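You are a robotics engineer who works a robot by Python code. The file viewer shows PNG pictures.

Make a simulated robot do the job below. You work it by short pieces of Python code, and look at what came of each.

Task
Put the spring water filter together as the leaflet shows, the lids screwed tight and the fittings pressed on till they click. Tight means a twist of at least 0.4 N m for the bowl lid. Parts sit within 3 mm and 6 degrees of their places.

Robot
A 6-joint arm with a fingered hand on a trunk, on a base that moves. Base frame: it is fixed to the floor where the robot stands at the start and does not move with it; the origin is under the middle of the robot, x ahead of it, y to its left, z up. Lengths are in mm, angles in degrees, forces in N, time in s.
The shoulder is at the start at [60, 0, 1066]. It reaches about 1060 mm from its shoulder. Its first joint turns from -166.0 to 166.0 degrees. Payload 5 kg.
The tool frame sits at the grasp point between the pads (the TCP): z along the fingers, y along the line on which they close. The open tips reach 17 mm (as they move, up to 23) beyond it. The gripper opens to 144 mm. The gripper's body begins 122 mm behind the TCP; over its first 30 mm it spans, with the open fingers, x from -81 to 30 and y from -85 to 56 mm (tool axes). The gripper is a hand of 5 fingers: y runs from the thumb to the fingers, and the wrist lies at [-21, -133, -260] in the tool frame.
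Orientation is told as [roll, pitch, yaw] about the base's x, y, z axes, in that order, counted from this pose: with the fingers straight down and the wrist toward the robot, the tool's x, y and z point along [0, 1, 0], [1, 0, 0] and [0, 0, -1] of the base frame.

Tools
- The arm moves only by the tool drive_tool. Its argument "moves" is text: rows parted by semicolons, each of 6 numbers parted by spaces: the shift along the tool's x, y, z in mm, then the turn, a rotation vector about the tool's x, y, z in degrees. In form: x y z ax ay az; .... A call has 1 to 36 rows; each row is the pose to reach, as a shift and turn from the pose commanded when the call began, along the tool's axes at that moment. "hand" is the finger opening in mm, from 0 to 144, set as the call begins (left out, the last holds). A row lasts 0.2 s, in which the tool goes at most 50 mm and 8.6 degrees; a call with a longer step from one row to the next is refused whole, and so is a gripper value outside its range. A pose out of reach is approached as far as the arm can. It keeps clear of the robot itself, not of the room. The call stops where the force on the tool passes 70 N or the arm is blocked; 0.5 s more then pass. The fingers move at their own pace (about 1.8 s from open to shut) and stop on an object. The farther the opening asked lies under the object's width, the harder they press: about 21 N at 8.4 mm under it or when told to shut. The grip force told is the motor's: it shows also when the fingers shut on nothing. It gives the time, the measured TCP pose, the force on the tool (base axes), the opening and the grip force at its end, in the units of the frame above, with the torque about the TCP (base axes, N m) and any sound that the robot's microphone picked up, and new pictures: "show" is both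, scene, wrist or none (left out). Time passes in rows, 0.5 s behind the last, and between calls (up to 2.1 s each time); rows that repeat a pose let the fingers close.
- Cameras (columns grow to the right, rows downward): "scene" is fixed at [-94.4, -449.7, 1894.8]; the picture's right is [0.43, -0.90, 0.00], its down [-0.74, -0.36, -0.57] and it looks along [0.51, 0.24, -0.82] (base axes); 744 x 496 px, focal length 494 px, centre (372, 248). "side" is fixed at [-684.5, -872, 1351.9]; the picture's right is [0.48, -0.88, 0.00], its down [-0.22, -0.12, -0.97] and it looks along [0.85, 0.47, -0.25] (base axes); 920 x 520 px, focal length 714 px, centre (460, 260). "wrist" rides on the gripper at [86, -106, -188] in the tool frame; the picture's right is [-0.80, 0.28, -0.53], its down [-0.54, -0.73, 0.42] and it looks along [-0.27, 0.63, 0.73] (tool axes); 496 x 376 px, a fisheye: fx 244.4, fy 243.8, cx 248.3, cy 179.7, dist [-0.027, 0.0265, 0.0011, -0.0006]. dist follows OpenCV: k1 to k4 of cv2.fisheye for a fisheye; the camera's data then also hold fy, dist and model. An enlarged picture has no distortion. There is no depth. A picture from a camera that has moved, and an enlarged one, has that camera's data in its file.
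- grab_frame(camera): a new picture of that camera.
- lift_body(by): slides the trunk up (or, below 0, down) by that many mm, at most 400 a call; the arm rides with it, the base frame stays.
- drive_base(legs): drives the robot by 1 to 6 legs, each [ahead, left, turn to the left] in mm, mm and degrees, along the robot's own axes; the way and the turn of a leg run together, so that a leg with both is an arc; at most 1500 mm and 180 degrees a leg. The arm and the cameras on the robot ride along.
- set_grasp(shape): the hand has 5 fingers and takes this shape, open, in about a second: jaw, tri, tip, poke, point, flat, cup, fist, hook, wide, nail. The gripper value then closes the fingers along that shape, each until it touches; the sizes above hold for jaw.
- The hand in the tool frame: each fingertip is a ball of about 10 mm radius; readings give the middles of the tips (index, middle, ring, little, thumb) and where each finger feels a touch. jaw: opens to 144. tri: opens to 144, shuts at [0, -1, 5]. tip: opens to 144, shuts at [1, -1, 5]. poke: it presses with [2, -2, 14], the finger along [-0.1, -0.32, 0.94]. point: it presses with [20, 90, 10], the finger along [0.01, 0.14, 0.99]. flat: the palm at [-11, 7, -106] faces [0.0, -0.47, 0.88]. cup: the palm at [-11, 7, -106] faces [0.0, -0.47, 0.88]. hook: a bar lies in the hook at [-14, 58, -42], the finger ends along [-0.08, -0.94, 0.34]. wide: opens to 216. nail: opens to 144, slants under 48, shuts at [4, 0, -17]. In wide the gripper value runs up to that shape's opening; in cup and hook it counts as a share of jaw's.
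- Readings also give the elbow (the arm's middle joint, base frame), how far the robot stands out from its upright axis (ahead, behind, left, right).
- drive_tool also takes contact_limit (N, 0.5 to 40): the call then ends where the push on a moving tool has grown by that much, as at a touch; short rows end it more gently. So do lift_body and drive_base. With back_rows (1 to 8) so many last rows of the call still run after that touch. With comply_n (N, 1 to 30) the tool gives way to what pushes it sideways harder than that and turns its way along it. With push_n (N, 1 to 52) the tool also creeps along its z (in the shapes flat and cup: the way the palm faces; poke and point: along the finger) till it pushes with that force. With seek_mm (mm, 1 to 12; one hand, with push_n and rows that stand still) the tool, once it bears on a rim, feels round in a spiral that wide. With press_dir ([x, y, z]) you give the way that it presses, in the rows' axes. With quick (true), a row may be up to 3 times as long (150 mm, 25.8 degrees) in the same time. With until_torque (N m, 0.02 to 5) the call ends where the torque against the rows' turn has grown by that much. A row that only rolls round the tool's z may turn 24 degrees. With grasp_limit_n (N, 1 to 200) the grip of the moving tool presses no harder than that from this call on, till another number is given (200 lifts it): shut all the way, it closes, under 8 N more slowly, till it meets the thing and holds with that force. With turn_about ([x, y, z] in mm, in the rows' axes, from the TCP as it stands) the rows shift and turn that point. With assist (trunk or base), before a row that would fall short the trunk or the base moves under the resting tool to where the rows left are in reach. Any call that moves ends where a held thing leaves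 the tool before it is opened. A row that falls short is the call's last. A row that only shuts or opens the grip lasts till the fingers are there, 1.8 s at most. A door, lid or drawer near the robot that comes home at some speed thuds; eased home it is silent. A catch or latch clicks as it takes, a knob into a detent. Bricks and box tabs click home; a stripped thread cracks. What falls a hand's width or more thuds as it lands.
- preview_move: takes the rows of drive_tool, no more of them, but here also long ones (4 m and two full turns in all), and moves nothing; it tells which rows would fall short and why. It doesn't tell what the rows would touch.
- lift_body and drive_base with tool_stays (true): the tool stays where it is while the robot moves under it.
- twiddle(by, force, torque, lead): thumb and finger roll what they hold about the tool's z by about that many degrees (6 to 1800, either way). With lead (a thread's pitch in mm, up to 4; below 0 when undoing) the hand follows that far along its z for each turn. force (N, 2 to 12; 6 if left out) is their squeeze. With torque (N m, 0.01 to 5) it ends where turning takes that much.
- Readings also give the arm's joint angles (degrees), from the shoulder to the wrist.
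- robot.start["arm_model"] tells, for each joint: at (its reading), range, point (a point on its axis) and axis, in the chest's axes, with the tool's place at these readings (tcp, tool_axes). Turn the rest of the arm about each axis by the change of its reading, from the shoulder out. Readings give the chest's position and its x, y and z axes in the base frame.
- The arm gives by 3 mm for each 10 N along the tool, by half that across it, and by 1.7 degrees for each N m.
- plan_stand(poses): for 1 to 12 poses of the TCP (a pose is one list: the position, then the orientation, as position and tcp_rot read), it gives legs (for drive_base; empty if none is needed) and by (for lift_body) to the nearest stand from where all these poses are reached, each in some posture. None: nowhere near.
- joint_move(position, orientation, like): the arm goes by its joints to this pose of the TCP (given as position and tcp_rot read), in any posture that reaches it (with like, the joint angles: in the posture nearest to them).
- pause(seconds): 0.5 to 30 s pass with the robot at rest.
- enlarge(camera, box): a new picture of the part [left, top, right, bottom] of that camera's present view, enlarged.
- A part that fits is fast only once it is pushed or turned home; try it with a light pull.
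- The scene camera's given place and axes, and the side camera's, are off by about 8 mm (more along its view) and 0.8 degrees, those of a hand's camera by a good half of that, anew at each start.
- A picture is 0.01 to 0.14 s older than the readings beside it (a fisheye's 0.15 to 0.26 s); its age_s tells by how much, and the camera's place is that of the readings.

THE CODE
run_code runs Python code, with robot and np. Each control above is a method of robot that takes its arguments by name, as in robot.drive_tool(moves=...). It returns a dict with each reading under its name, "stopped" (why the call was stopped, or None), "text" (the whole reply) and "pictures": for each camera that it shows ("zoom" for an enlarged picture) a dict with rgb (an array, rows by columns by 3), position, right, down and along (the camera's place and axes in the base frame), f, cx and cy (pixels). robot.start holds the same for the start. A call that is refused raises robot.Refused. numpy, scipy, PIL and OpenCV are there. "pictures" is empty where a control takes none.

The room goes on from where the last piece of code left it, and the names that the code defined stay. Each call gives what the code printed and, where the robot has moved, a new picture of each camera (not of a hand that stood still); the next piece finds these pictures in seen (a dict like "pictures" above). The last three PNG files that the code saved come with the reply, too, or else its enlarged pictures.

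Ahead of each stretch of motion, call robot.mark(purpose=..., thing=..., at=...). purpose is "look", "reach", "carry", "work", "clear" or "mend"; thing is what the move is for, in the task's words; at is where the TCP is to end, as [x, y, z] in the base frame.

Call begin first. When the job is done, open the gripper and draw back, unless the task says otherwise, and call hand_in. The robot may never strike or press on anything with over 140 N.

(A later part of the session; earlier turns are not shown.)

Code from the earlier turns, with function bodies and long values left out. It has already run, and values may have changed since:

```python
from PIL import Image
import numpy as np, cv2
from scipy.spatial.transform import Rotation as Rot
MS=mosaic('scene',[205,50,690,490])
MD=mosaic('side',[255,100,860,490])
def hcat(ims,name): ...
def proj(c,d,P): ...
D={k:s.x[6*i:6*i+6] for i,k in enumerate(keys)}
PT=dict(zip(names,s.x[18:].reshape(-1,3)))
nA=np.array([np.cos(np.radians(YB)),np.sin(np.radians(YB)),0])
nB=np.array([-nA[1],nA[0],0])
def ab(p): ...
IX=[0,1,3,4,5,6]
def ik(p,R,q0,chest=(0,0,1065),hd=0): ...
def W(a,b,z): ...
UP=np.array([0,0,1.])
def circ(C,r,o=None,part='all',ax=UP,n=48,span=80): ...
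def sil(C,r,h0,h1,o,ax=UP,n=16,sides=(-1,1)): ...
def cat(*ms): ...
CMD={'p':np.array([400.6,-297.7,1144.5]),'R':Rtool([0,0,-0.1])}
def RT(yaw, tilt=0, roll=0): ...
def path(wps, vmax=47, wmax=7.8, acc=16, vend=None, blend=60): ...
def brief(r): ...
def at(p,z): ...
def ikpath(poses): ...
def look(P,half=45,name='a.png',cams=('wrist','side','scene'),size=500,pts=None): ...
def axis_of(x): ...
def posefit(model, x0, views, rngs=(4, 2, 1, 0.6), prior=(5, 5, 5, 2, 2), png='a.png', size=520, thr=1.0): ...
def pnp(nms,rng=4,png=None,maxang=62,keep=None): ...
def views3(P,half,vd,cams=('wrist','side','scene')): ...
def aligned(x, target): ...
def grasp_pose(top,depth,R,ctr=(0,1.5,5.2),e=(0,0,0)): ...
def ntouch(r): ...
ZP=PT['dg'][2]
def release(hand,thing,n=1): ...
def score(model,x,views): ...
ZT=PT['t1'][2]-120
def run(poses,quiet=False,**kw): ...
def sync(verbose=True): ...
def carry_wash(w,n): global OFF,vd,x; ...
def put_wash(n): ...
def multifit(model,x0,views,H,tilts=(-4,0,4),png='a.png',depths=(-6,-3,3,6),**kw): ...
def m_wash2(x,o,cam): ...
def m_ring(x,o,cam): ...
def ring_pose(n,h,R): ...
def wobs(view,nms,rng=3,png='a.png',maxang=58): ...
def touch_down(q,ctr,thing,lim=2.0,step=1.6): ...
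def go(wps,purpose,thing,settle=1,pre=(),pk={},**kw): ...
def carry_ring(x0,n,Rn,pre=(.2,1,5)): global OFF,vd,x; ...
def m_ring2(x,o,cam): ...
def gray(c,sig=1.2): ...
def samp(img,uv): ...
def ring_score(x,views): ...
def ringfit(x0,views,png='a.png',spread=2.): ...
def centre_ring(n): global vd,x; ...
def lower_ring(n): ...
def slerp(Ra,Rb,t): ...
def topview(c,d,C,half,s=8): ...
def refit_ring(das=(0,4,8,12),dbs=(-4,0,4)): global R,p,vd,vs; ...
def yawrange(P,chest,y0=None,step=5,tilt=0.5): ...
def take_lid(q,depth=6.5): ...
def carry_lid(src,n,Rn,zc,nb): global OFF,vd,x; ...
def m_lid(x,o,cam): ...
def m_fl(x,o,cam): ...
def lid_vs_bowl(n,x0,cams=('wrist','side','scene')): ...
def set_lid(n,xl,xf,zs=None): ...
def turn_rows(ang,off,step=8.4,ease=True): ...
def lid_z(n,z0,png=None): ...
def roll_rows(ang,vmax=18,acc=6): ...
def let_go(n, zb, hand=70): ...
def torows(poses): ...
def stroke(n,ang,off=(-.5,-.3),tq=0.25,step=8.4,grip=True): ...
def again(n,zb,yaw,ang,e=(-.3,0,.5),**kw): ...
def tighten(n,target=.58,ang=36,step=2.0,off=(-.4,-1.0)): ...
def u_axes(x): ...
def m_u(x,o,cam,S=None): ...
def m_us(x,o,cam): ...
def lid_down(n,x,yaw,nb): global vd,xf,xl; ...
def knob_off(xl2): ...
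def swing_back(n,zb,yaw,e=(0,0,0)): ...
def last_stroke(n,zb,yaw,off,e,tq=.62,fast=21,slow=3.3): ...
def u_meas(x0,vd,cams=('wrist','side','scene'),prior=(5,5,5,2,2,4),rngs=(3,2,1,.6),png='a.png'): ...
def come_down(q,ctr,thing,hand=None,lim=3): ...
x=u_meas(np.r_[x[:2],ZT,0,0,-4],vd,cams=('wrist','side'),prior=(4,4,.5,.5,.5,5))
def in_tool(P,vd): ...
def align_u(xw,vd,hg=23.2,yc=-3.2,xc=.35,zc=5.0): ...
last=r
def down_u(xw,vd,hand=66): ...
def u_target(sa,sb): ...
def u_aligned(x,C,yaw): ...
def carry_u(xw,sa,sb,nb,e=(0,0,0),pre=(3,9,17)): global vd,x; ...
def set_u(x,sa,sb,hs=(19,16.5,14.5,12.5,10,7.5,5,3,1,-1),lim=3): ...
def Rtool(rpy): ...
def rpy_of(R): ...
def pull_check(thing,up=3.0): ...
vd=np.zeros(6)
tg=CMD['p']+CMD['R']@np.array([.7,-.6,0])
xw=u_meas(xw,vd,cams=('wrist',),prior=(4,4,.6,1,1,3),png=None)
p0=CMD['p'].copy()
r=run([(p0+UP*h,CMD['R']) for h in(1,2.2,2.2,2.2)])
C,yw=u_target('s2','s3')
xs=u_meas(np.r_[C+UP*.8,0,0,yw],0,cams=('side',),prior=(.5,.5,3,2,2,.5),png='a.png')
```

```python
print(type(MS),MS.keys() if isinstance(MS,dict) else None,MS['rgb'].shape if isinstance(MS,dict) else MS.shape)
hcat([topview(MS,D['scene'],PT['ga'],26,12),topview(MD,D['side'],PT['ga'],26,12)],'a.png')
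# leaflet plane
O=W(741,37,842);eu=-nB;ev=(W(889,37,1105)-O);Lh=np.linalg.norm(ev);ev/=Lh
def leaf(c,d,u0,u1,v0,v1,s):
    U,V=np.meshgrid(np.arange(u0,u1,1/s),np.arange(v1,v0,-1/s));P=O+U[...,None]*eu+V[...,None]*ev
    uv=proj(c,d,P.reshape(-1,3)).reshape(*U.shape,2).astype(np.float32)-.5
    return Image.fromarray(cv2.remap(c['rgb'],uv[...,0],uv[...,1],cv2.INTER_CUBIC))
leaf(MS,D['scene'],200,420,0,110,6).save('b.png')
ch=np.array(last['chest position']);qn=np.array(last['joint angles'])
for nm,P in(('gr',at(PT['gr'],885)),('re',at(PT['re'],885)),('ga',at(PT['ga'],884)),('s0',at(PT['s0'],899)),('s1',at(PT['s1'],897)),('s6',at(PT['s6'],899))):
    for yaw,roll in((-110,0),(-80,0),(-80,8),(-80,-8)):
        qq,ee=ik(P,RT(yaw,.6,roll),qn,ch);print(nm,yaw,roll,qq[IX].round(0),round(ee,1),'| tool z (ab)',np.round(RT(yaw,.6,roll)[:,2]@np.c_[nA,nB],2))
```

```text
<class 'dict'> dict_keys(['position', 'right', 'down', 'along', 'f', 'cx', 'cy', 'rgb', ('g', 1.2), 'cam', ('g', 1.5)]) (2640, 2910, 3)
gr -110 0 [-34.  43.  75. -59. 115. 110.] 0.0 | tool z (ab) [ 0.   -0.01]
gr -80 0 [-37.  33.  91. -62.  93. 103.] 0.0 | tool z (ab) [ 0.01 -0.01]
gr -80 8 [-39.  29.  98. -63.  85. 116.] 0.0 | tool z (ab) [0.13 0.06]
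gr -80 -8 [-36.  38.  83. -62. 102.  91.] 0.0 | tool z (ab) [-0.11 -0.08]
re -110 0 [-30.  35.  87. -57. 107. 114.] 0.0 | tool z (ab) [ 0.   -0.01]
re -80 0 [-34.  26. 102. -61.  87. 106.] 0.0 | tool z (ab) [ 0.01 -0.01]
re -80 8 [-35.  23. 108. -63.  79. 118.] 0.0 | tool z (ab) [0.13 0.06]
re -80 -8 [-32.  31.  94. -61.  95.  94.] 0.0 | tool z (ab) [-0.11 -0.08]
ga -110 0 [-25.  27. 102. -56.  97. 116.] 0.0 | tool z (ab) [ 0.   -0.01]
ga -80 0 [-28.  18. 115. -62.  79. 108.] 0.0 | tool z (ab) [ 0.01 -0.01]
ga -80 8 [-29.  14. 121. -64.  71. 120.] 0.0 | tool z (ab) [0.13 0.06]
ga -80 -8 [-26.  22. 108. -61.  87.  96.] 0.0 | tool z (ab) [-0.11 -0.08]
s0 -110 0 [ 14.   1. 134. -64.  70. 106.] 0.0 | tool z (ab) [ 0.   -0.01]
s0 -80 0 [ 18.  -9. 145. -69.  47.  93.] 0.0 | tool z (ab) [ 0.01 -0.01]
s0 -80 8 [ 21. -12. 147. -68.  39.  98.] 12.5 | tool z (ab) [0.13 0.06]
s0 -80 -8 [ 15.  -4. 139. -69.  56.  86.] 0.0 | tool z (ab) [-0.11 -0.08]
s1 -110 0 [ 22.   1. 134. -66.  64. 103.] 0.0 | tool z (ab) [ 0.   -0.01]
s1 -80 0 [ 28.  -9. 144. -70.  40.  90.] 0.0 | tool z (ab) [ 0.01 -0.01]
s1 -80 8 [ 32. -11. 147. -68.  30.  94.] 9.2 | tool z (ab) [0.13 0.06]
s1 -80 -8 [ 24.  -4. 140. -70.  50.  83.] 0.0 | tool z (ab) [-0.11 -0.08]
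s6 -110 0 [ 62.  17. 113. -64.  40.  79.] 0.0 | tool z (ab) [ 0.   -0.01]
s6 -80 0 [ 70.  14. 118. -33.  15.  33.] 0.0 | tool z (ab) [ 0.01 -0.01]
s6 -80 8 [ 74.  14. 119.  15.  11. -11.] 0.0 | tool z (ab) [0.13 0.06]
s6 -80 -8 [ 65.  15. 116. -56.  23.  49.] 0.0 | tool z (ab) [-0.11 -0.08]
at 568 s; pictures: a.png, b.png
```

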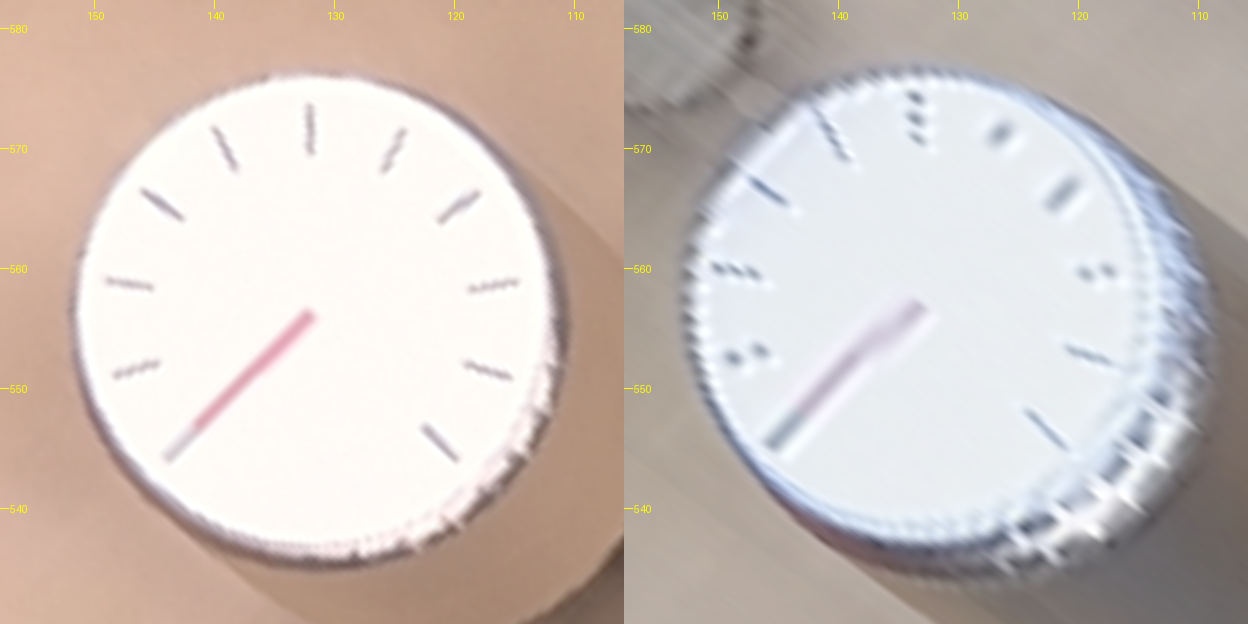

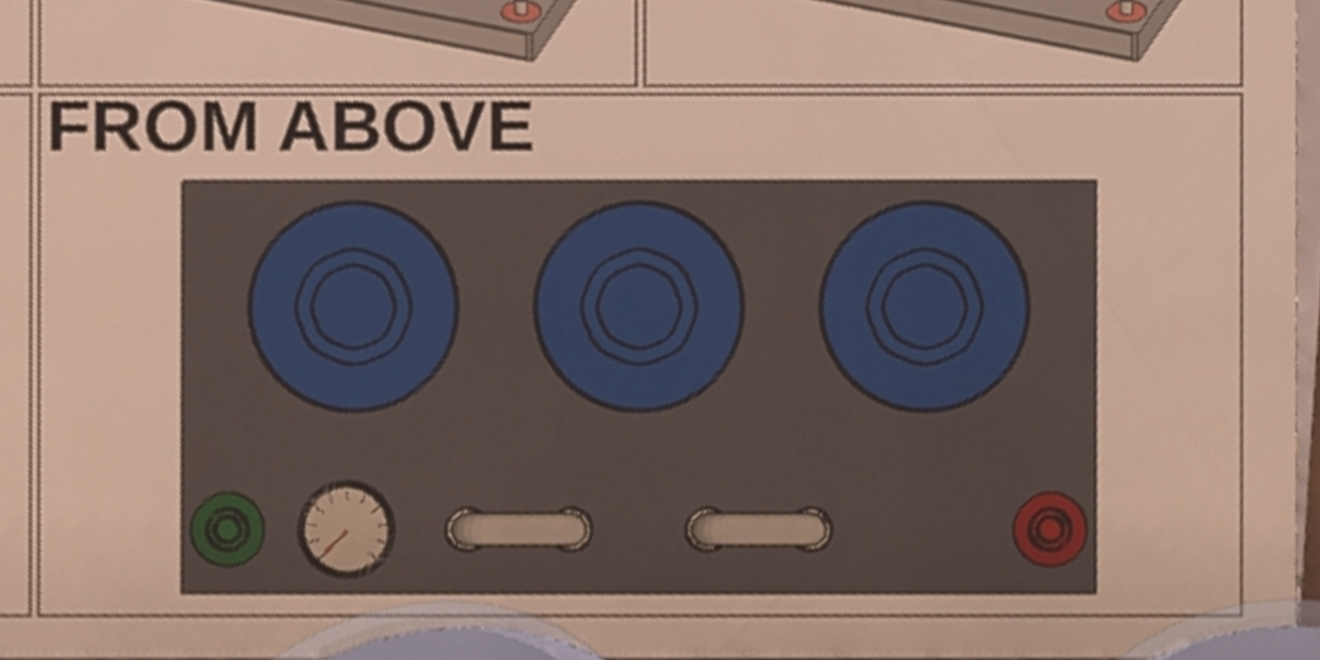

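```python
for dz in(-90,):
    for nm,P,yaw,roll in(('s1',at(PT['s1'],897),-79,7),('s1',at(PT['s1'],950),-79,7),('s0',at(PT['s0'],899),-100,0),('gr',at(PT['gr'],885),-80,0),('ga',at(PT['ga'],884),-79,7),('s6',at(PT['s6'],899),-110,0),('mid',W(520,-130,950),-79,7)):
        qq,ee=ik(P,RT(yaw,.6,roll),qn,ch+[0,0,dz]);print(dz,nm,qq[IX].round(0),round(ee,1))
release(62,'U-link')
RB=RT(-80,.6);CB=(.1,-.6,4.8);HGB=22.5
p0=CMD['p'].copy()
tg=grasp_pose(at(PT['gr'],ZT+HGB),-40-90,RB,CB,e=(0,.5,.5))
wps=[(at(p0,955),None,18),(W(530,-200,1005),CMD['R'],60),(tg,RB)]
ikpath(path(wps))
r=go(wps,'reach','green fitting',pre=(3,),settle=0)
```

```text
-90 s1 [ 32. -23. 142. -51.  42.  66.] 0.0
-90 s1 [ 32. -27. 137. -47.  50.  56.] 0.0
-90 s0 [ 14. -12. 132. -64.  76.  86.] 0.0
-90 gr [-37.  27.  86. -66. 104.  92.] 0.0
-90 ga [-29.   6. 117. -64.  83. 105.] 0.0
-90 s6 [ 62.  10. 108. -55.  50.  62.] 0.0
-90 mid [  4. -29. 139. -60.  70.  75.] 0.0
released t 570.1 open 60.8 touch None F [0.2, -0.7, -0.2]
q min [-37.01  -9.77  83.45 -68.36  58.15  86.19   0.  ] max [ 33.8   25.58 132.19 -63.3  109.78  94.29   0.  ] step [7.28 4.84 6.54 1.57 7.24 5.22 0.  ]
t 575.0 stop None pos [616.7, 62.3, 1013.5] rot [0.2, -0.6, -80.2] dcmd [-1.03  0.36  0.41] F [0.0, 0.0, -0.1] T [0.01, -0.01, -0.02] open 60.9 grip 0.1
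    fingertips: [[0.2, 40.4, 6.3], [-13.4, -6.0, -67.4], [-35.2, -10.2, -77.8], [-51.2, -11.9, -88.9], [0.5, -43.0, 4.7]]
    joint angles: [-36.8, 25.2, 0.0, 83.8, -68.1, 109.6, 87.4]
    joints allow a turn about the tool's z of: [60.0, -90.0]
at 575 s; pictures: scene, wrist, side
```

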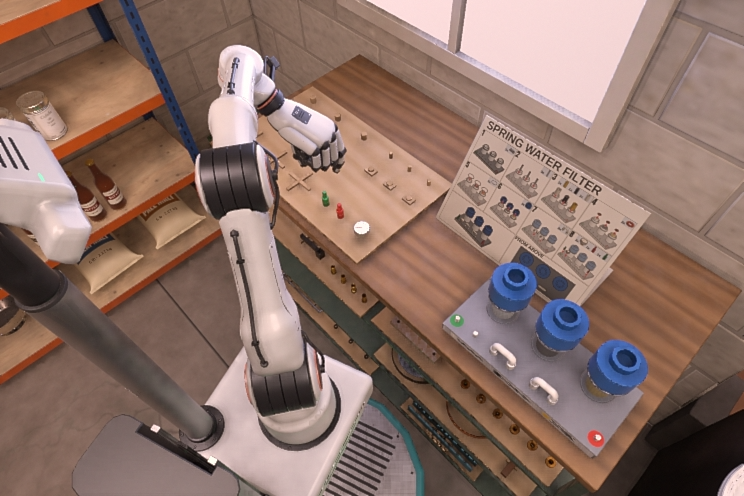

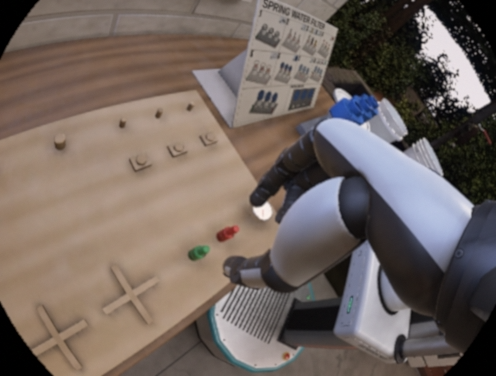

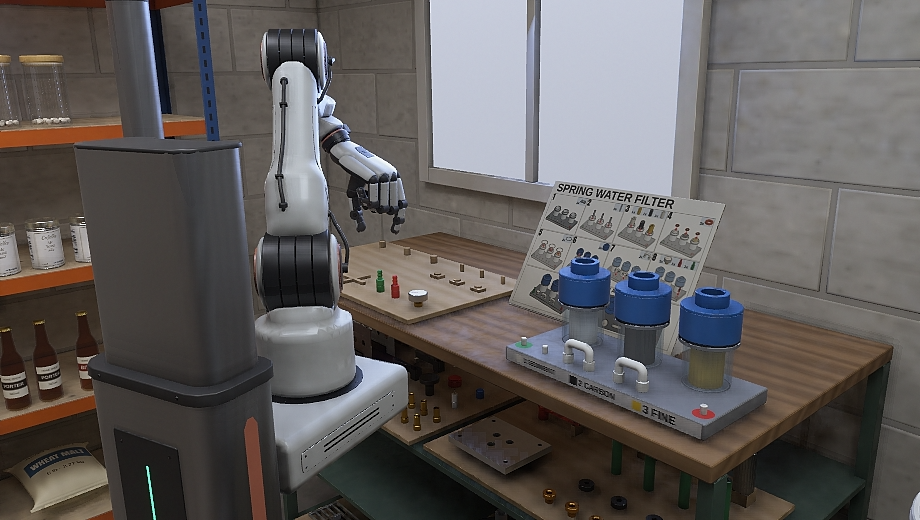

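```python
robot.mark(purpose='reach',thing='green fitting',at=(CMD['p']-UP*90).tolist())
r=robot.lift_body(by=-90);last=r;brief(r);sync()
def m_barb(x,o,cam):
    C=x[:3];ax=axis_of(x)
    if cam=='side':
        return cat(sil(C,9.4,1.5,28,o,ax,n=18),circ(C+ax*.2,9.3,o,'near',ax,n=36),circ(C+ax*49.8,4.8,o,'far',ax,n=20),sil(C,5.5,46,48,o,ax,n=3),circ(C+ax*29.3,9.1,o,'near',ax,n=16))
    return cat(sil(C,9.4,1.5,28,o,ax,n=14),circ(C+ax*.2,9.3,o,'near',ax,n=36),circ(C+ax*49.8,4.8,o,'far',ax,n=24),circ(C+ax*29.3,9.1,o,'near',ax,n=24))
def p_meas(model,x0,vd,cams=('wrist','side'),prior=(4,4,3,3,3),rngs=(3,2,1,.6),png='a.png',h=25,half=42):
    vs=views3(x0[:3]+UP*h,half,vd,cams)
    x,sd=posefit(model,x0,vs,rngs=rngs,prior=prior,png=png);print('part',ab(x[:3]),x[3:],'sd',sd,'score',round(score(model,x,vs),2));return x
vd=pnp(['re','gr'],png='c.png')
xb=p_meas(m_barb,np.r_[at(PT['gr'],ZT),0,0],vd,prior=(4,4,.6,.2,.2))
xw=p_meas(m_barb,xb,vd,cams=('wrist',),prior=(4,4,.2,.1,.1),png='b.png')
q=in_tool(xw[:3]+UP*HGB,vd);print(q)
```

```text
t 576.6 stop None pos [617.2, 62.0, 921.8] rot [0.2, -0.6, -80.2] dcmd [ -0.53   0.06 -91.29] F [-0.9, 0.0, 0.1] T [0.01, 0.02, -0.02] open 60.9 grip 0.1
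    fingertips: [[0.2, 40.4, 6.3], [-13.4, -6.0, -67.4], [-35.2, -10.2, -77.8], [-51.2, -11.9, -88.9], [0.5, -43.0, 4.7]]
    joint angles: [-36.8, 25.2, 0.0, 83.8, -68.2, 109.6, 87.4]
sync dp [ -0.46  -0.61 -91.44] dR [-0.01 -0.    0.  ]
pnp [ 0.82 -0.13  0.4   0.01  0.03 -0.01] {'re': 0.6, 'gr': 1.2}
part [556.22 276.98 855.42] [ 0.23 -0.21] sd [0.06 0.06 0.05 0.13 0.13] score 3.88
part [556.26 277.01 855.49] [ 0.29 -0.23] sd [0.08 0.12 0.2  0.09 0.09] score 3.0
[ 1.64 -2.06 45.53]
at 577 s; pictures: scene, wrist, side, c.png, a.png, b.png
```

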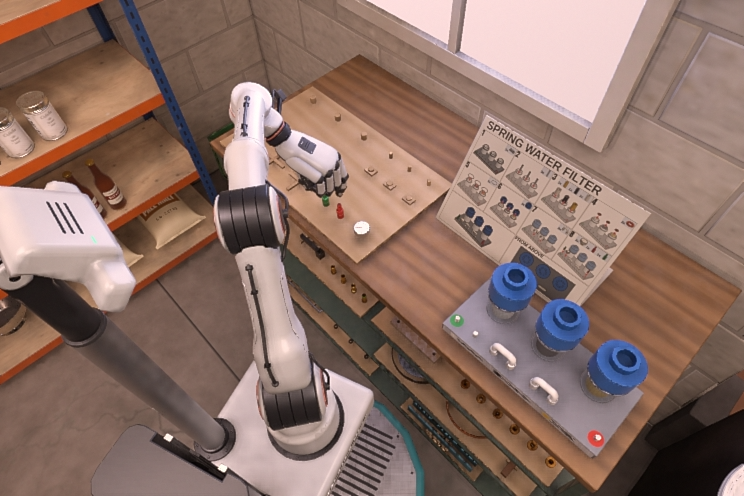

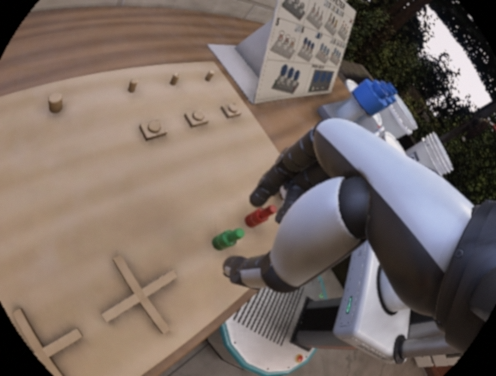

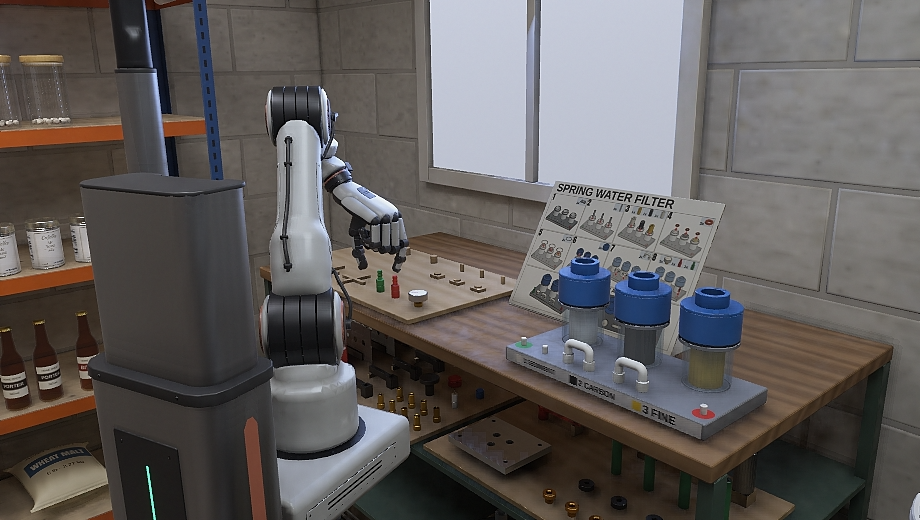

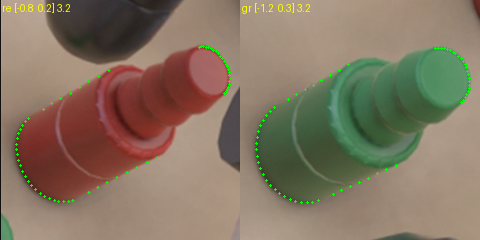

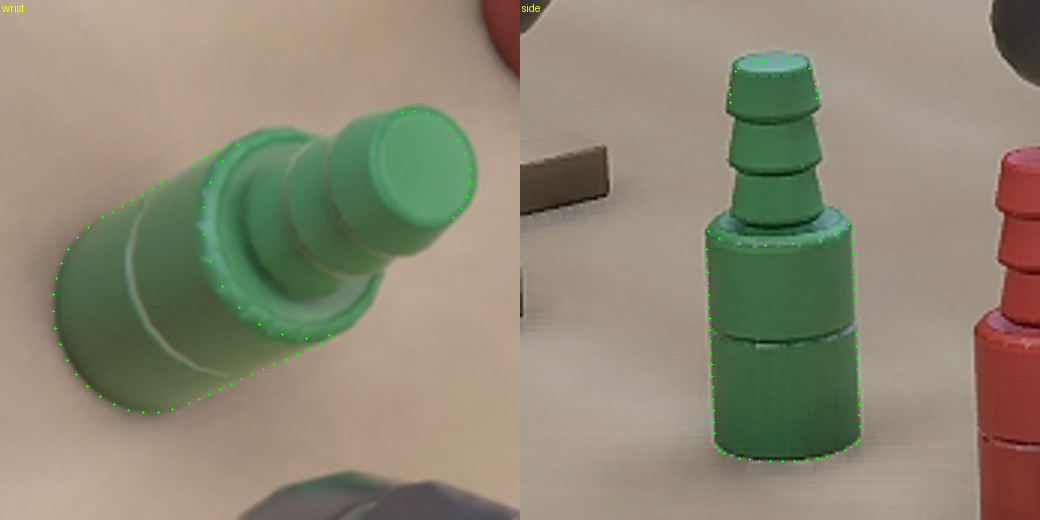

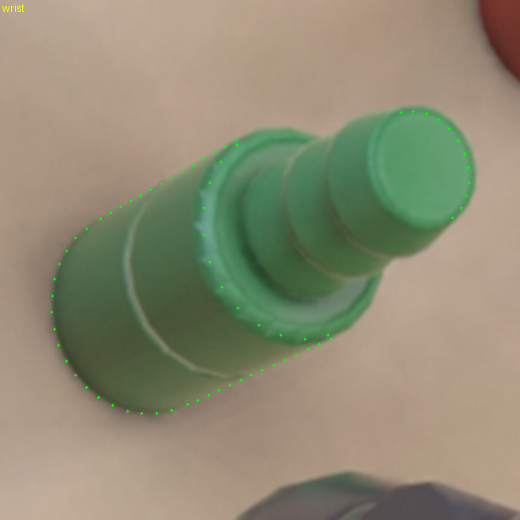

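```python
def m_barb(x,o,cam):
    C=x[:3];ax=axis_of(x)
    if cam=='side':
        return cat(sil(C,9.45,1.5,28,o,ax,n=18),circ(C+ax*.2,9.3,o,'near',ax,n=36),circ(C+ax*50.6,5,o,'far',ax,n=20),circ(C+ax*15.3,9.45,o,'near',ax,n=16))
    return cat(sil(C,9.45,1.5,28,o,ax,n=14),circ(C+ax*.2,9.3,o,'near',ax,n=36),circ(C+ax*50.4,5.2,o,'far',ax,n=24),circ(C+ax*15.3,9.45,o,'near',ax,n=24))
xw=p_meas(m_barb,xb,vd,prior=(4,4,.6,.2,.2),png=None)
q=in_tool(xw[:3]+UP*HGB,vd);print(q)
r=come_down(q,CB,'green fitting',hand=31,lim=2.5)
assert r['stopped'] is None and ntouch(r)==0
vd=np.zeros(6)
xw=p_meas(m_barb,xw,vd,cams=('wrist',),prior=(4,4,.8,.2,.2),png='a.png');q=in_tool(xw[:3]+UP*HGB,vd);print(q,r['fingertips'])
look(at(PT['gr'],885),60,'b.png')
```

```text
part [556.27 277.09 855.51] [ 0.24 -0.22] sd [0.06 0.06 0.05 0.12 0.12] score 3.93
[ 1.69 -2.12 45.51]
None [618.9, 62.5, 883.0] 32.7 None [0.3, -0.8, -0.2]
part [558.63 277.57 853.98] [ 0.19 -0.17] sd [0.16 0.29 0.48 0.16 0.14] score 2.87
[-0.04 -1.7   5.52] [[0.8, 25.2, 4.7], [-11.3, -5.8, -66.9], [-35.5, -10.6, -78.6], [-51.4, -12.5, -86.6], [0.8, -27.2, 3.5]]
at 579 s; pictures: scene, wrist, side, a.png, b.png
```

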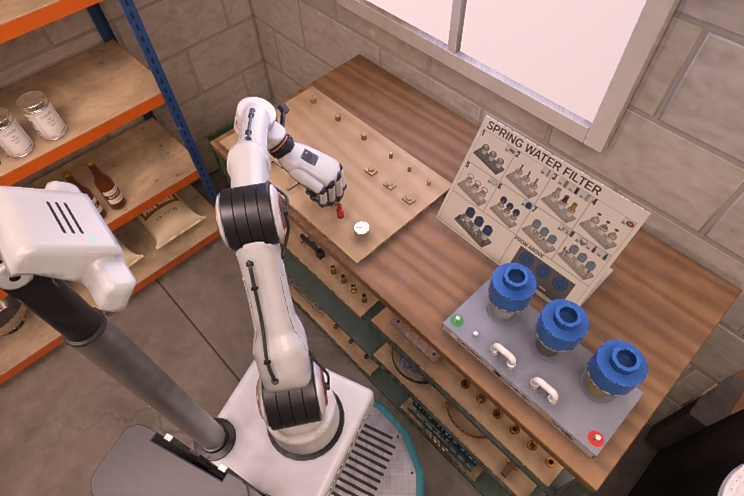

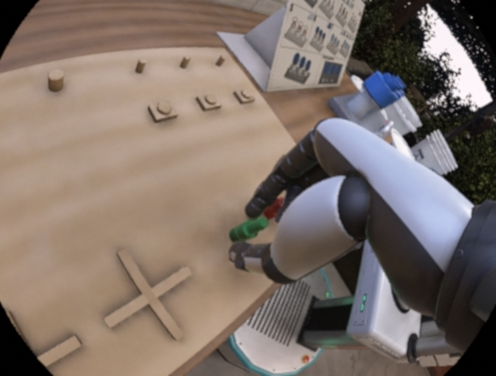

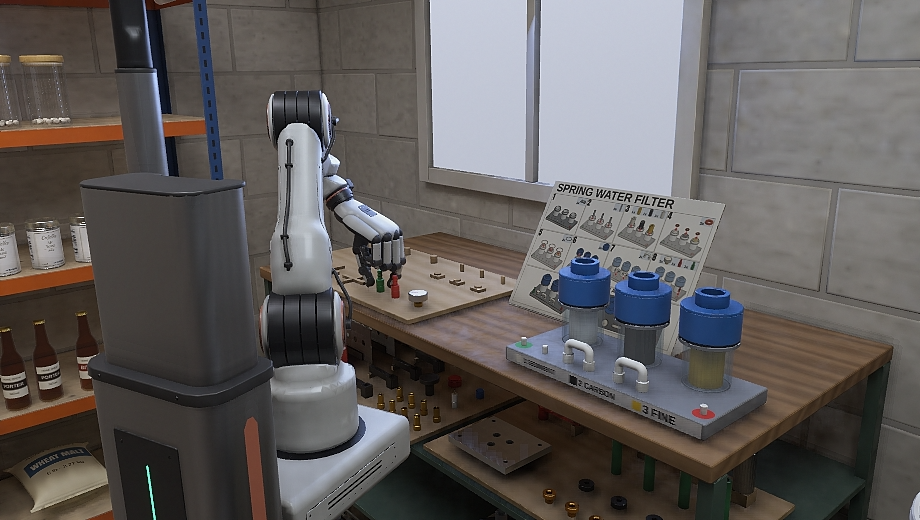

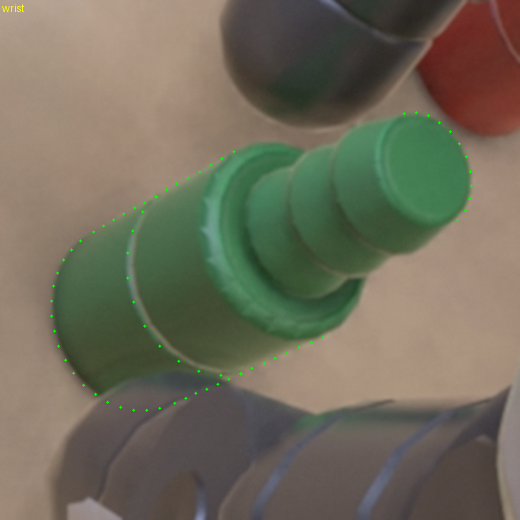

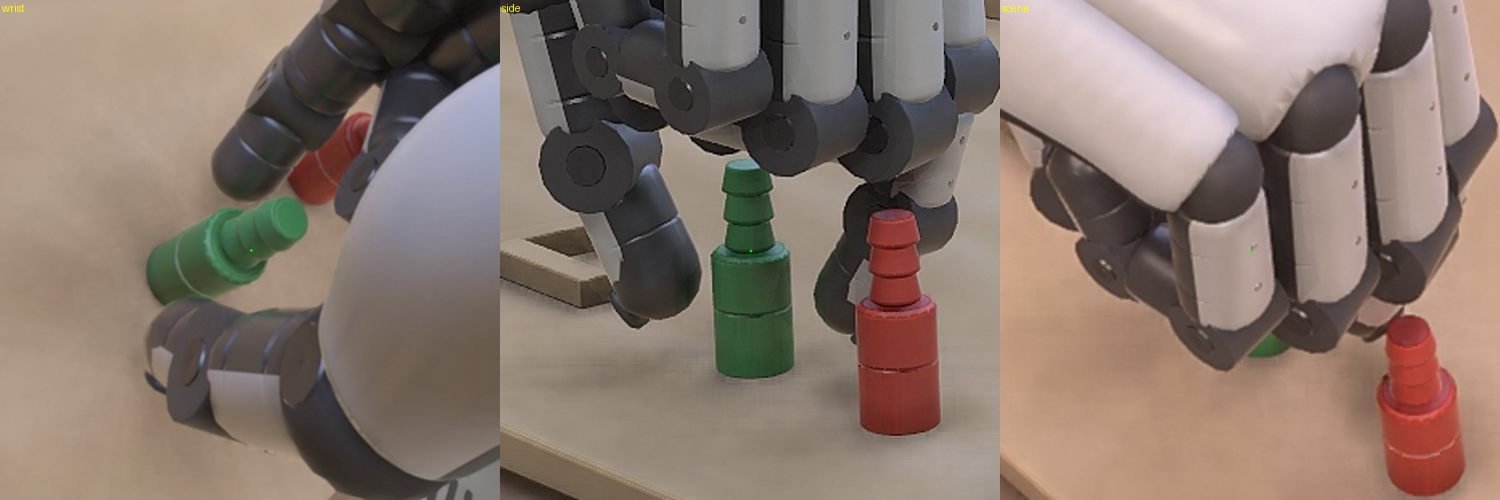

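```python
def pinch(thing,shift,lim=5,n=6):
    tg=CMD['p']+CMD['R']@np.array(shift)
    robot.mark(purpose='reach',thing=thing,at=tg.tolist())
    r=run([(tg,CMD['R'])]*n,hand=0,grasp_limit_n=lim)
    if r['grip_force']<lim*.6: r=run([(tg,CMD['R'])]*2)
    assert r['grip_force']>lim*.6 and ntouch(r)==2
    return r
def carry_p(model,x0,s,yaw,thing,nb,e=(0,0,0),h=21,pre=(.8,3,9,17),hh=25,zt=955,via=None):
    global vd,x
    Rz=Rot.from_euler('z',yaw,degrees=True).as_matrix();Rn=Rz@CMD['R'];C=at(PT[s],ZP)
    tg=C+UP*h+np.array(e)+Rz@(CMD['p']-x0[:3]);p0=CMD['p'].copy();b=ab(tg)[1]
    wps=[(at(p0,zt),None,25)]+(via or [(W(528,-10,zt),Rn,90),(W(530,b+60,zt),Rn,50)])+[(at(tg,zt-5),Rn,20),(tg,Rn)]
    ikpath(path(wps))
    r=go(wps,'carry',thing,pre=pre,settle=2,pk=dict(vend=4))
    assert ntouch(r)==2
    vd=pnp(nb,png='c.png')
    x=p_meas(model,np.r_[C+UP*h,0,0],vd,h=hh);print('off',(x[:3]-C)@np.c_[nA,nB,UP],'in tool',in_tool(x[:3]+axis_of(x)*22.5,vd))
    look(C+UP*60,110,'b.png')
r=pinch('green fitting',(.2,-.7,0))
xw=p_meas(m_barb,xw,vd,cams=('wrist',),prior=(4,4,.5,1,1),png=None);print(in_tool(xw[:3]+axis_of(xw)*HGB,vd))
assert np.abs(xw[3:]).max()<3
carry_p(m_barb,np.r_[at(PT['gr'],ZT),0,0],'s0',-15,'green fitting',['s1','dg','s0','dr','s6'],via=[(W(535,-10,955),RT(-92,.6),90)])
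```

```text
t 581.0 stop None pos [619.5, 63.1, 882.2] rot [0.2, -0.6, -80.2] dcmd [ 0.78 -0.3   1.29] F [-0.2, -0.2, -0.7] T [0.0, 0.02, -0.02] open 16.0 grip 5.2
    mean force: [0.08, -0.05, 0.38]
    fingertips: [[0.9, 16.7, 6.6], [-12.7, -3.3, -80.7], [-34.8, -8.0, -90.3], [-52.0, -9.3, -98.6], [0.3, -19.0, 3.9]]
    touch: [[-0.4, 8.9, 5.8], -, -, -, [-0.1, -10.7, 4.2]]
    joint angles: [-36.8, 27.5, 0.0, 86.2, -65.6, 104.1, 92.6]
    joints allow a turn about the tool's z of: [120.0, -90.0]
part [555.54 276.11 854.04] [ 0.39 -0.77] sd [0.15 0.28 0.46 0.28 0.2 ] score 2.32
[-1.5   0.12  6.19]
q min [-36.92 -16.47  83.51 -70.36  74.08  74.98   0.  ] max [ 14.89  27.01 131.91 -63.15 113.43  91.17   0.  ] step [7.54 5.89 8.03 2.15 5.16 4.04 0.  ]
t 585.9 stop None pos [431.1, -383.4, 916.0] rot [-0.2, -0.6, -95.0] dcmd [-0.99 -0.67  0.48] F [0.3, 0.0, 0.2] T [-0.01, -0.01, -0.02] open 16.3 grip 5.1
    mean force: [0.13, 0.12, 0.01]
    fingertips: [[1.2, 15.9, 4.1], [-11.6, -3.7, -81.6], [-35.9, -5.9, -91.1], [-52.0, -9.3, -98.6], [0.3, -19.0, 3.9]]
    touch: [[-0.5, 8.9, 5.9], -, -, -, [0.2, -9.8, 4.2]]
    joint angles: [14.7, -14.5, 0.0, 131.8, -63.2, 74.4, 79.5]
    joints allow a turn about the tool's z of: [160.0, -40.0]
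pnp [ 0.91 -1.05  1.1  -0.01  0.02  0.03] {'dg': 0.3, 's0': 0.4, 'dr': 0.4, 's6': 0.7}
part [ 538.13 -206.99  890.34] [-0.4   0.22] sd [0.09 0.08 0.06 0.18 0.19] score 3.02
off [-0.1  -0.4  20.46] in tool [-0.02 -1.15  3.43]
at 586 s; pictures: scene, wrist, side, c.png, a.png, b.png
```

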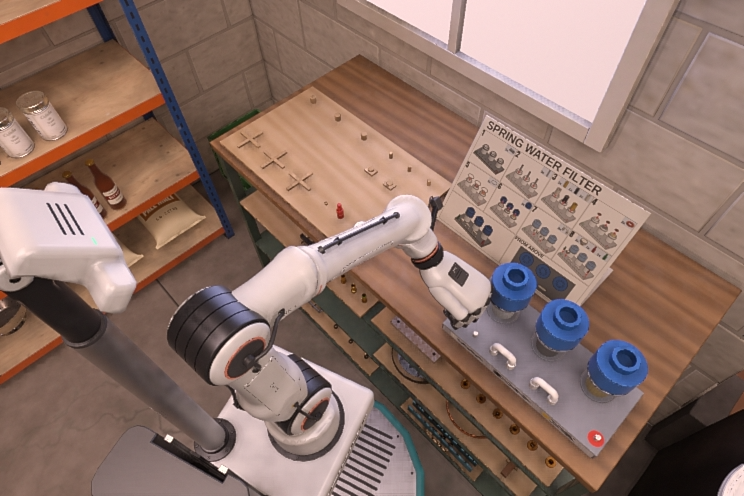

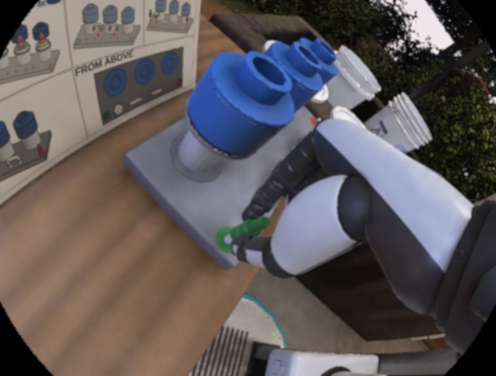

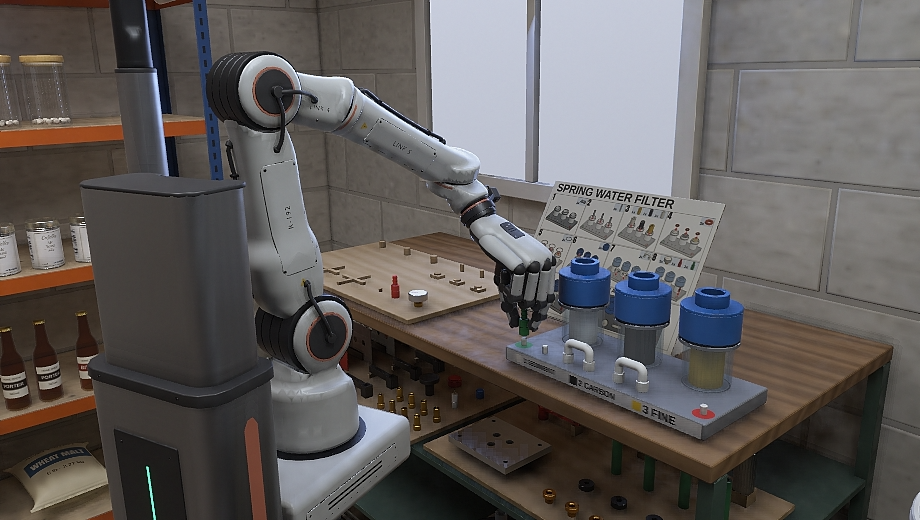

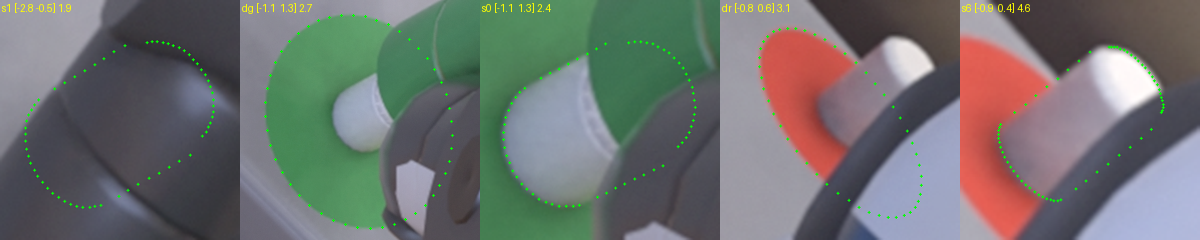

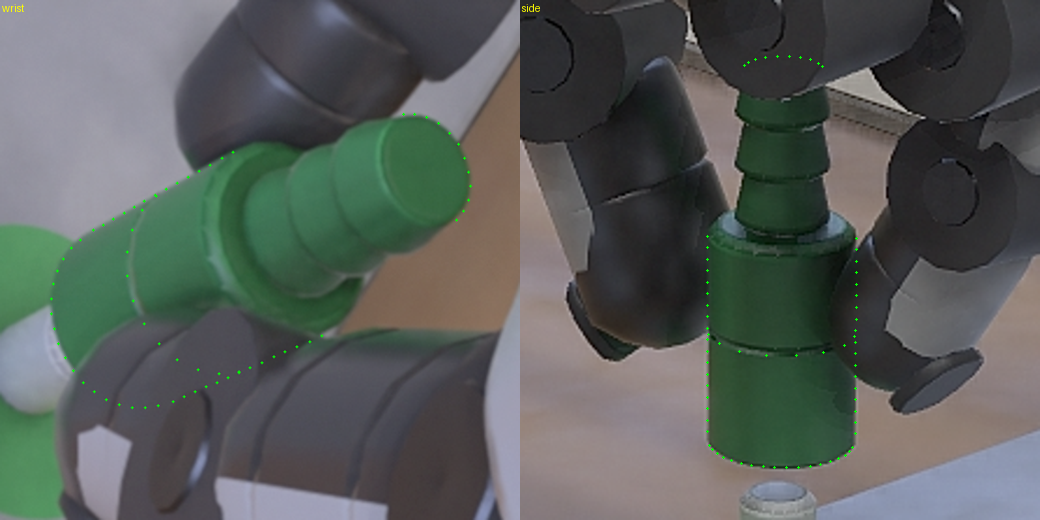

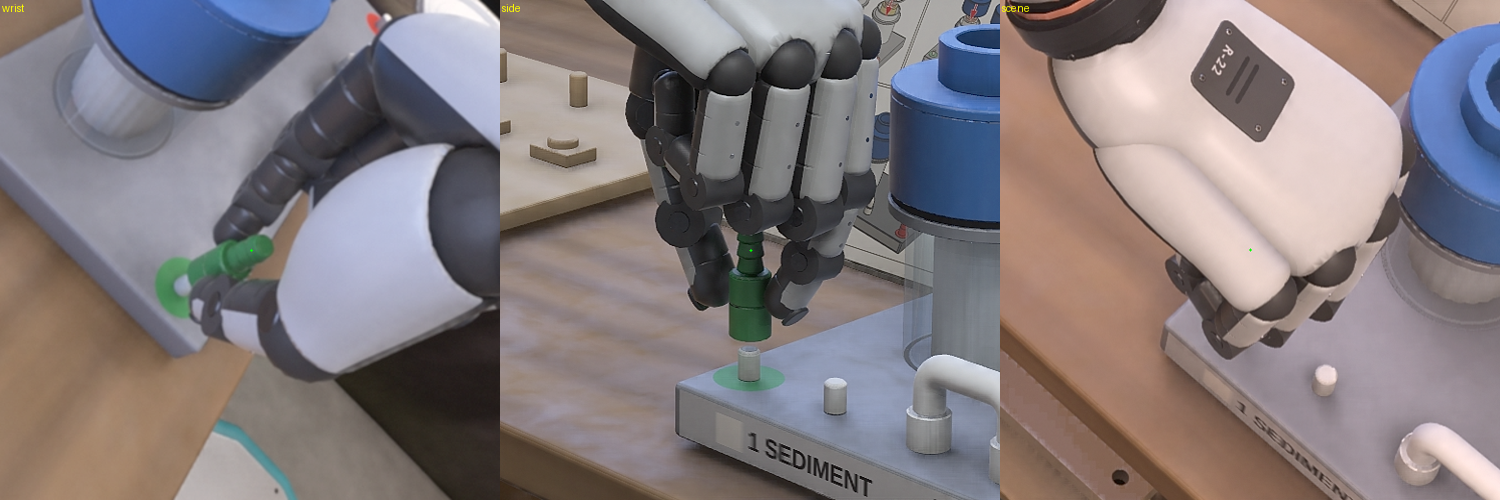

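```python
def set_p(model,x,s,thing,lim=8,grip=12,hs=(18,15.5,13,10.5,8,5.5,3.5,1.8,.3,-1.2,-2.7,-4.2),hh=25):
    C=at(PT[s],ZP);z0=last['position'][2]
    ps=[aligned(x,C+UP*h) for h in hs]
    robot.mark(purpose='work',thing=thing,at=aligned(x,C)[0].tolist())
    r=run(ps,contact_limit=lim,hand=0,grasp_limit_n=grip)
    h=x[2]-ZP+r['position'][2]-z0;print('height by arm',h)
    xs=p_meas(model,np.r_[C+UP*max(h,.4),0,0],0,cams=('side',),prior=(.5,.5,3,2,2),h=hh);print('height',xs[2]-ZP);return xs
xs=set_p(m_barb,x,'s0','green fitting')
```

```text
t 589.1 stop stopped in row 12: the force on the tool changed by as much as was asked; the commanded pose now lies on the row's line, as far along as the tool got pos [431.9, -383.1, 894.9] rot [0.3, -0.5, -95.0] dcmd [0. 0. 0.] F [-1.6, -1.3, 2.7] T [-0.07, -0.01, -0.01] open 13.2 grip 11.3
    fingertips: [[0.9, 16.6, 5.5], [-11.7, -4.8, -82.9], [-35.8, -6.4, -93.7], [-53.0, -8.4, -99.7], [-0.8, -18.1, 3.9]]
    touch: [[0.0, 9.7, 6.2], -, -, -, [-0.1, -9.1, 4.1]]
    joint angles: [14.8, -13.4, 0.0, 133.8, -63.2, 71.1, 83.2]
    joints allow a turn about the tool's z of: [160.0, -40.0]
    heard: snap
    stopped in row 12: the force on the tool changed by as much as was asked; the commanded pose now lies on the row's line, as far along as the tool got
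sync dp [ 0.47  0.98 -0.01] dR [ 0.35  0.11 -0.  ]
height by arm -0.6392357222321152
part [ 538.15 -206.53  869.84] [-0.42  1.32] sd [0.46 0.21 0.27 0.52 1.06] score 3.04
height -0.042580380174854326
at 589 s; pictures: scene, wrist, side, a.png
```

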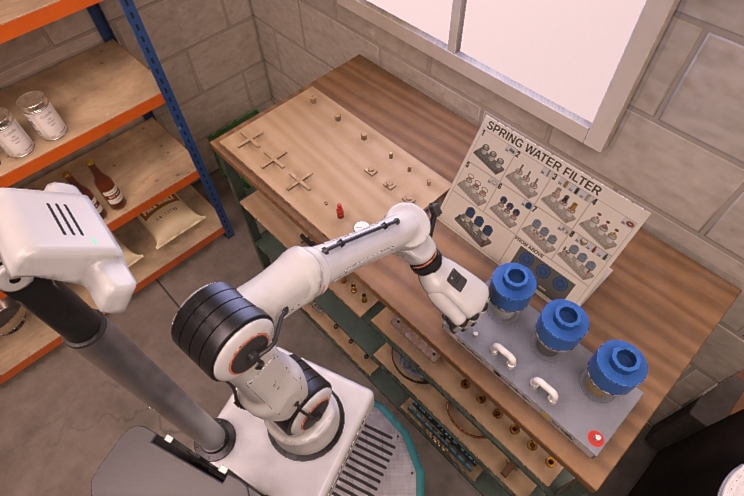

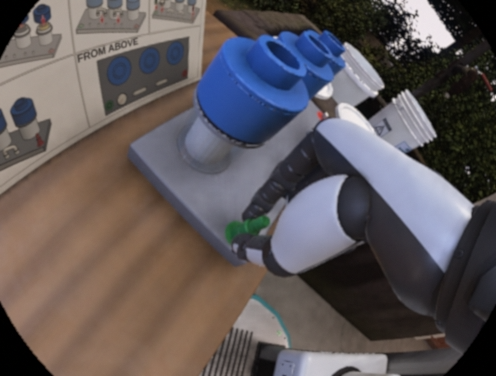

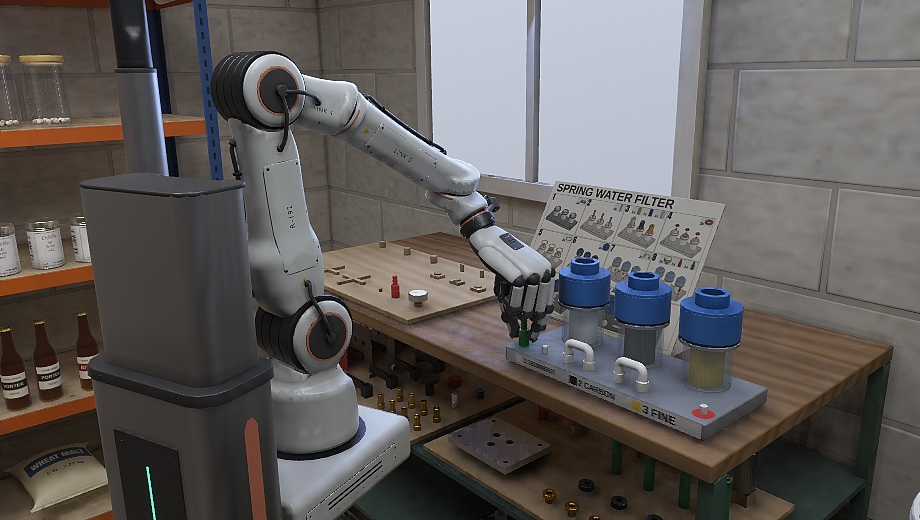

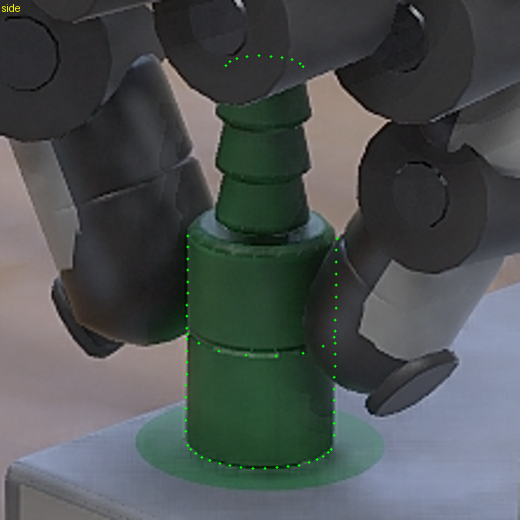

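```python
def pull(thing,up,model,s,hh=25):
    p0=CMD['p'].copy();robot.mark(purpose='work',thing=thing,at=(p0+UP*up).tolist())
    r=run([(p0+UP*h,CMD['R']) for h in(up*.5,up,up,up)])
    xs=p_meas(model,np.r_[at(PT[s],ZP+.5),0,0],0,cams=('side',),prior=(.5,.5,3,2,2),h=hh,png='c.png');print('height',xs[2]-ZP)
    return r['mean force'][2],xs[2]-ZP
f,hgt=pull('green fitting',2.8,m_barb,'s0')
assert f<-1.5 and hgt<1.2
release(34,'green fitting')
p0=CMD['p'].copy()
tg=grasp_pose(at(PT['re'],ZT+HGB),-38,RB,CB,e=(-1,0,.5))
wps=[(at(p0,962),None,18),(W(535,-10,962),RT(-88,.6),90),(at(tg,958),RB,25),(tg,RB)]
ikpath(path(wps))
r=go(wps,'reach','red fitting',pre=(3,),settle=2,pk=dict(vend=5))
vd=np.zeros(6)
xw=p_meas(m_barb,np.r_[at(PT['re'],ZT-.8),0,0],vd,cams=('wrist',),prior=(4,4,.6,.2,.2),rngs=(4,3,2,1,.6));q=in_tool(xw[:3]+UP*HGB,vd);print(q)
look(at(PT['s0'],895),45,'b.png',cams=('side','scene'))
```

```text
t 589.9 stop None pos [432.1, -382.8, 895.4] rot [0.2, -0.4, -95.0] dcmd [-0.27 -0.68 -2.29] F [-2.5, -1.6, -2.7] T [-0.05, 0.0, 0.0] open 13.2 grip 11.9
    mean force: [-2.66, -1.78, -3.27]
    fingertips: [[0.4, 17.5, 6.0], [-11.8, -3.3, -83.8], [-35.8, -6.4, -93.7], [-53.0, -8.4, -99.7], [-0.8, -18.1, 3.9]]
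    touch: [[0.1, 10.0, 5.7], -, -, -, [-0.4, -8.3, 3.9]]
    joint angles: [14.7, -13.4, 0.0, 133.7, -63.1, 71.4, 83.0]
    joints allow a turn about the tool's z of: [160.0, -40.0]
part [ 538.17 -206.51  869.88] [0.2  0.08] sd [0.46 0.21 0.27 0.53 0.99] score 3.05
height -0.006666923265584046
released t 591.8 open 35.1 touch None F [-0.6, 0.0, -0.1]
q min [-33.58 -17.2   92.64 -68.29  72.9   73.48   0.  ] max [ 14.71  18.12 132.57 -62.63 107.38  89.51   0.  ] step [7.5  5.28 6.39 1.36 6.09 4.39 0.  ]
t 596.0 stop None pos [597.9, 5.9, 920.1] rot [0.2, -0.8, -79.9] dcmd [ 0.1  -0.57 -0.99] F [-0.6, 0.3, 0.6] T [-0.02, 0.03, -0.02] open 34.5 grip 0.0
    mean force: [0.02, 0.14, -0.27]
    fingertips: [[-0.2, 28.2, 5.8], [-12.3, -6.0, -67.0], [-34.8, -9.9, -79.8], [-52.1, -11.7, -87.8], [-0.3, -28.4, 3.5]]
    joint angles: [-33.6, 17.7, 0.0, 94.9, -66.5, 103.0, 89.9]
    joints allow a turn about the tool's z of: [120.0, -90.0]
part [554.4  216.6  855.77] [ 0.16 -0.06] sd [0.14 0.24 0.47 0.15 0.13] score 3.08
[-0.93 -0.68 42.91]
at 596 s; pictures: scene, wrist, side, c.png, a.png, b.png
```

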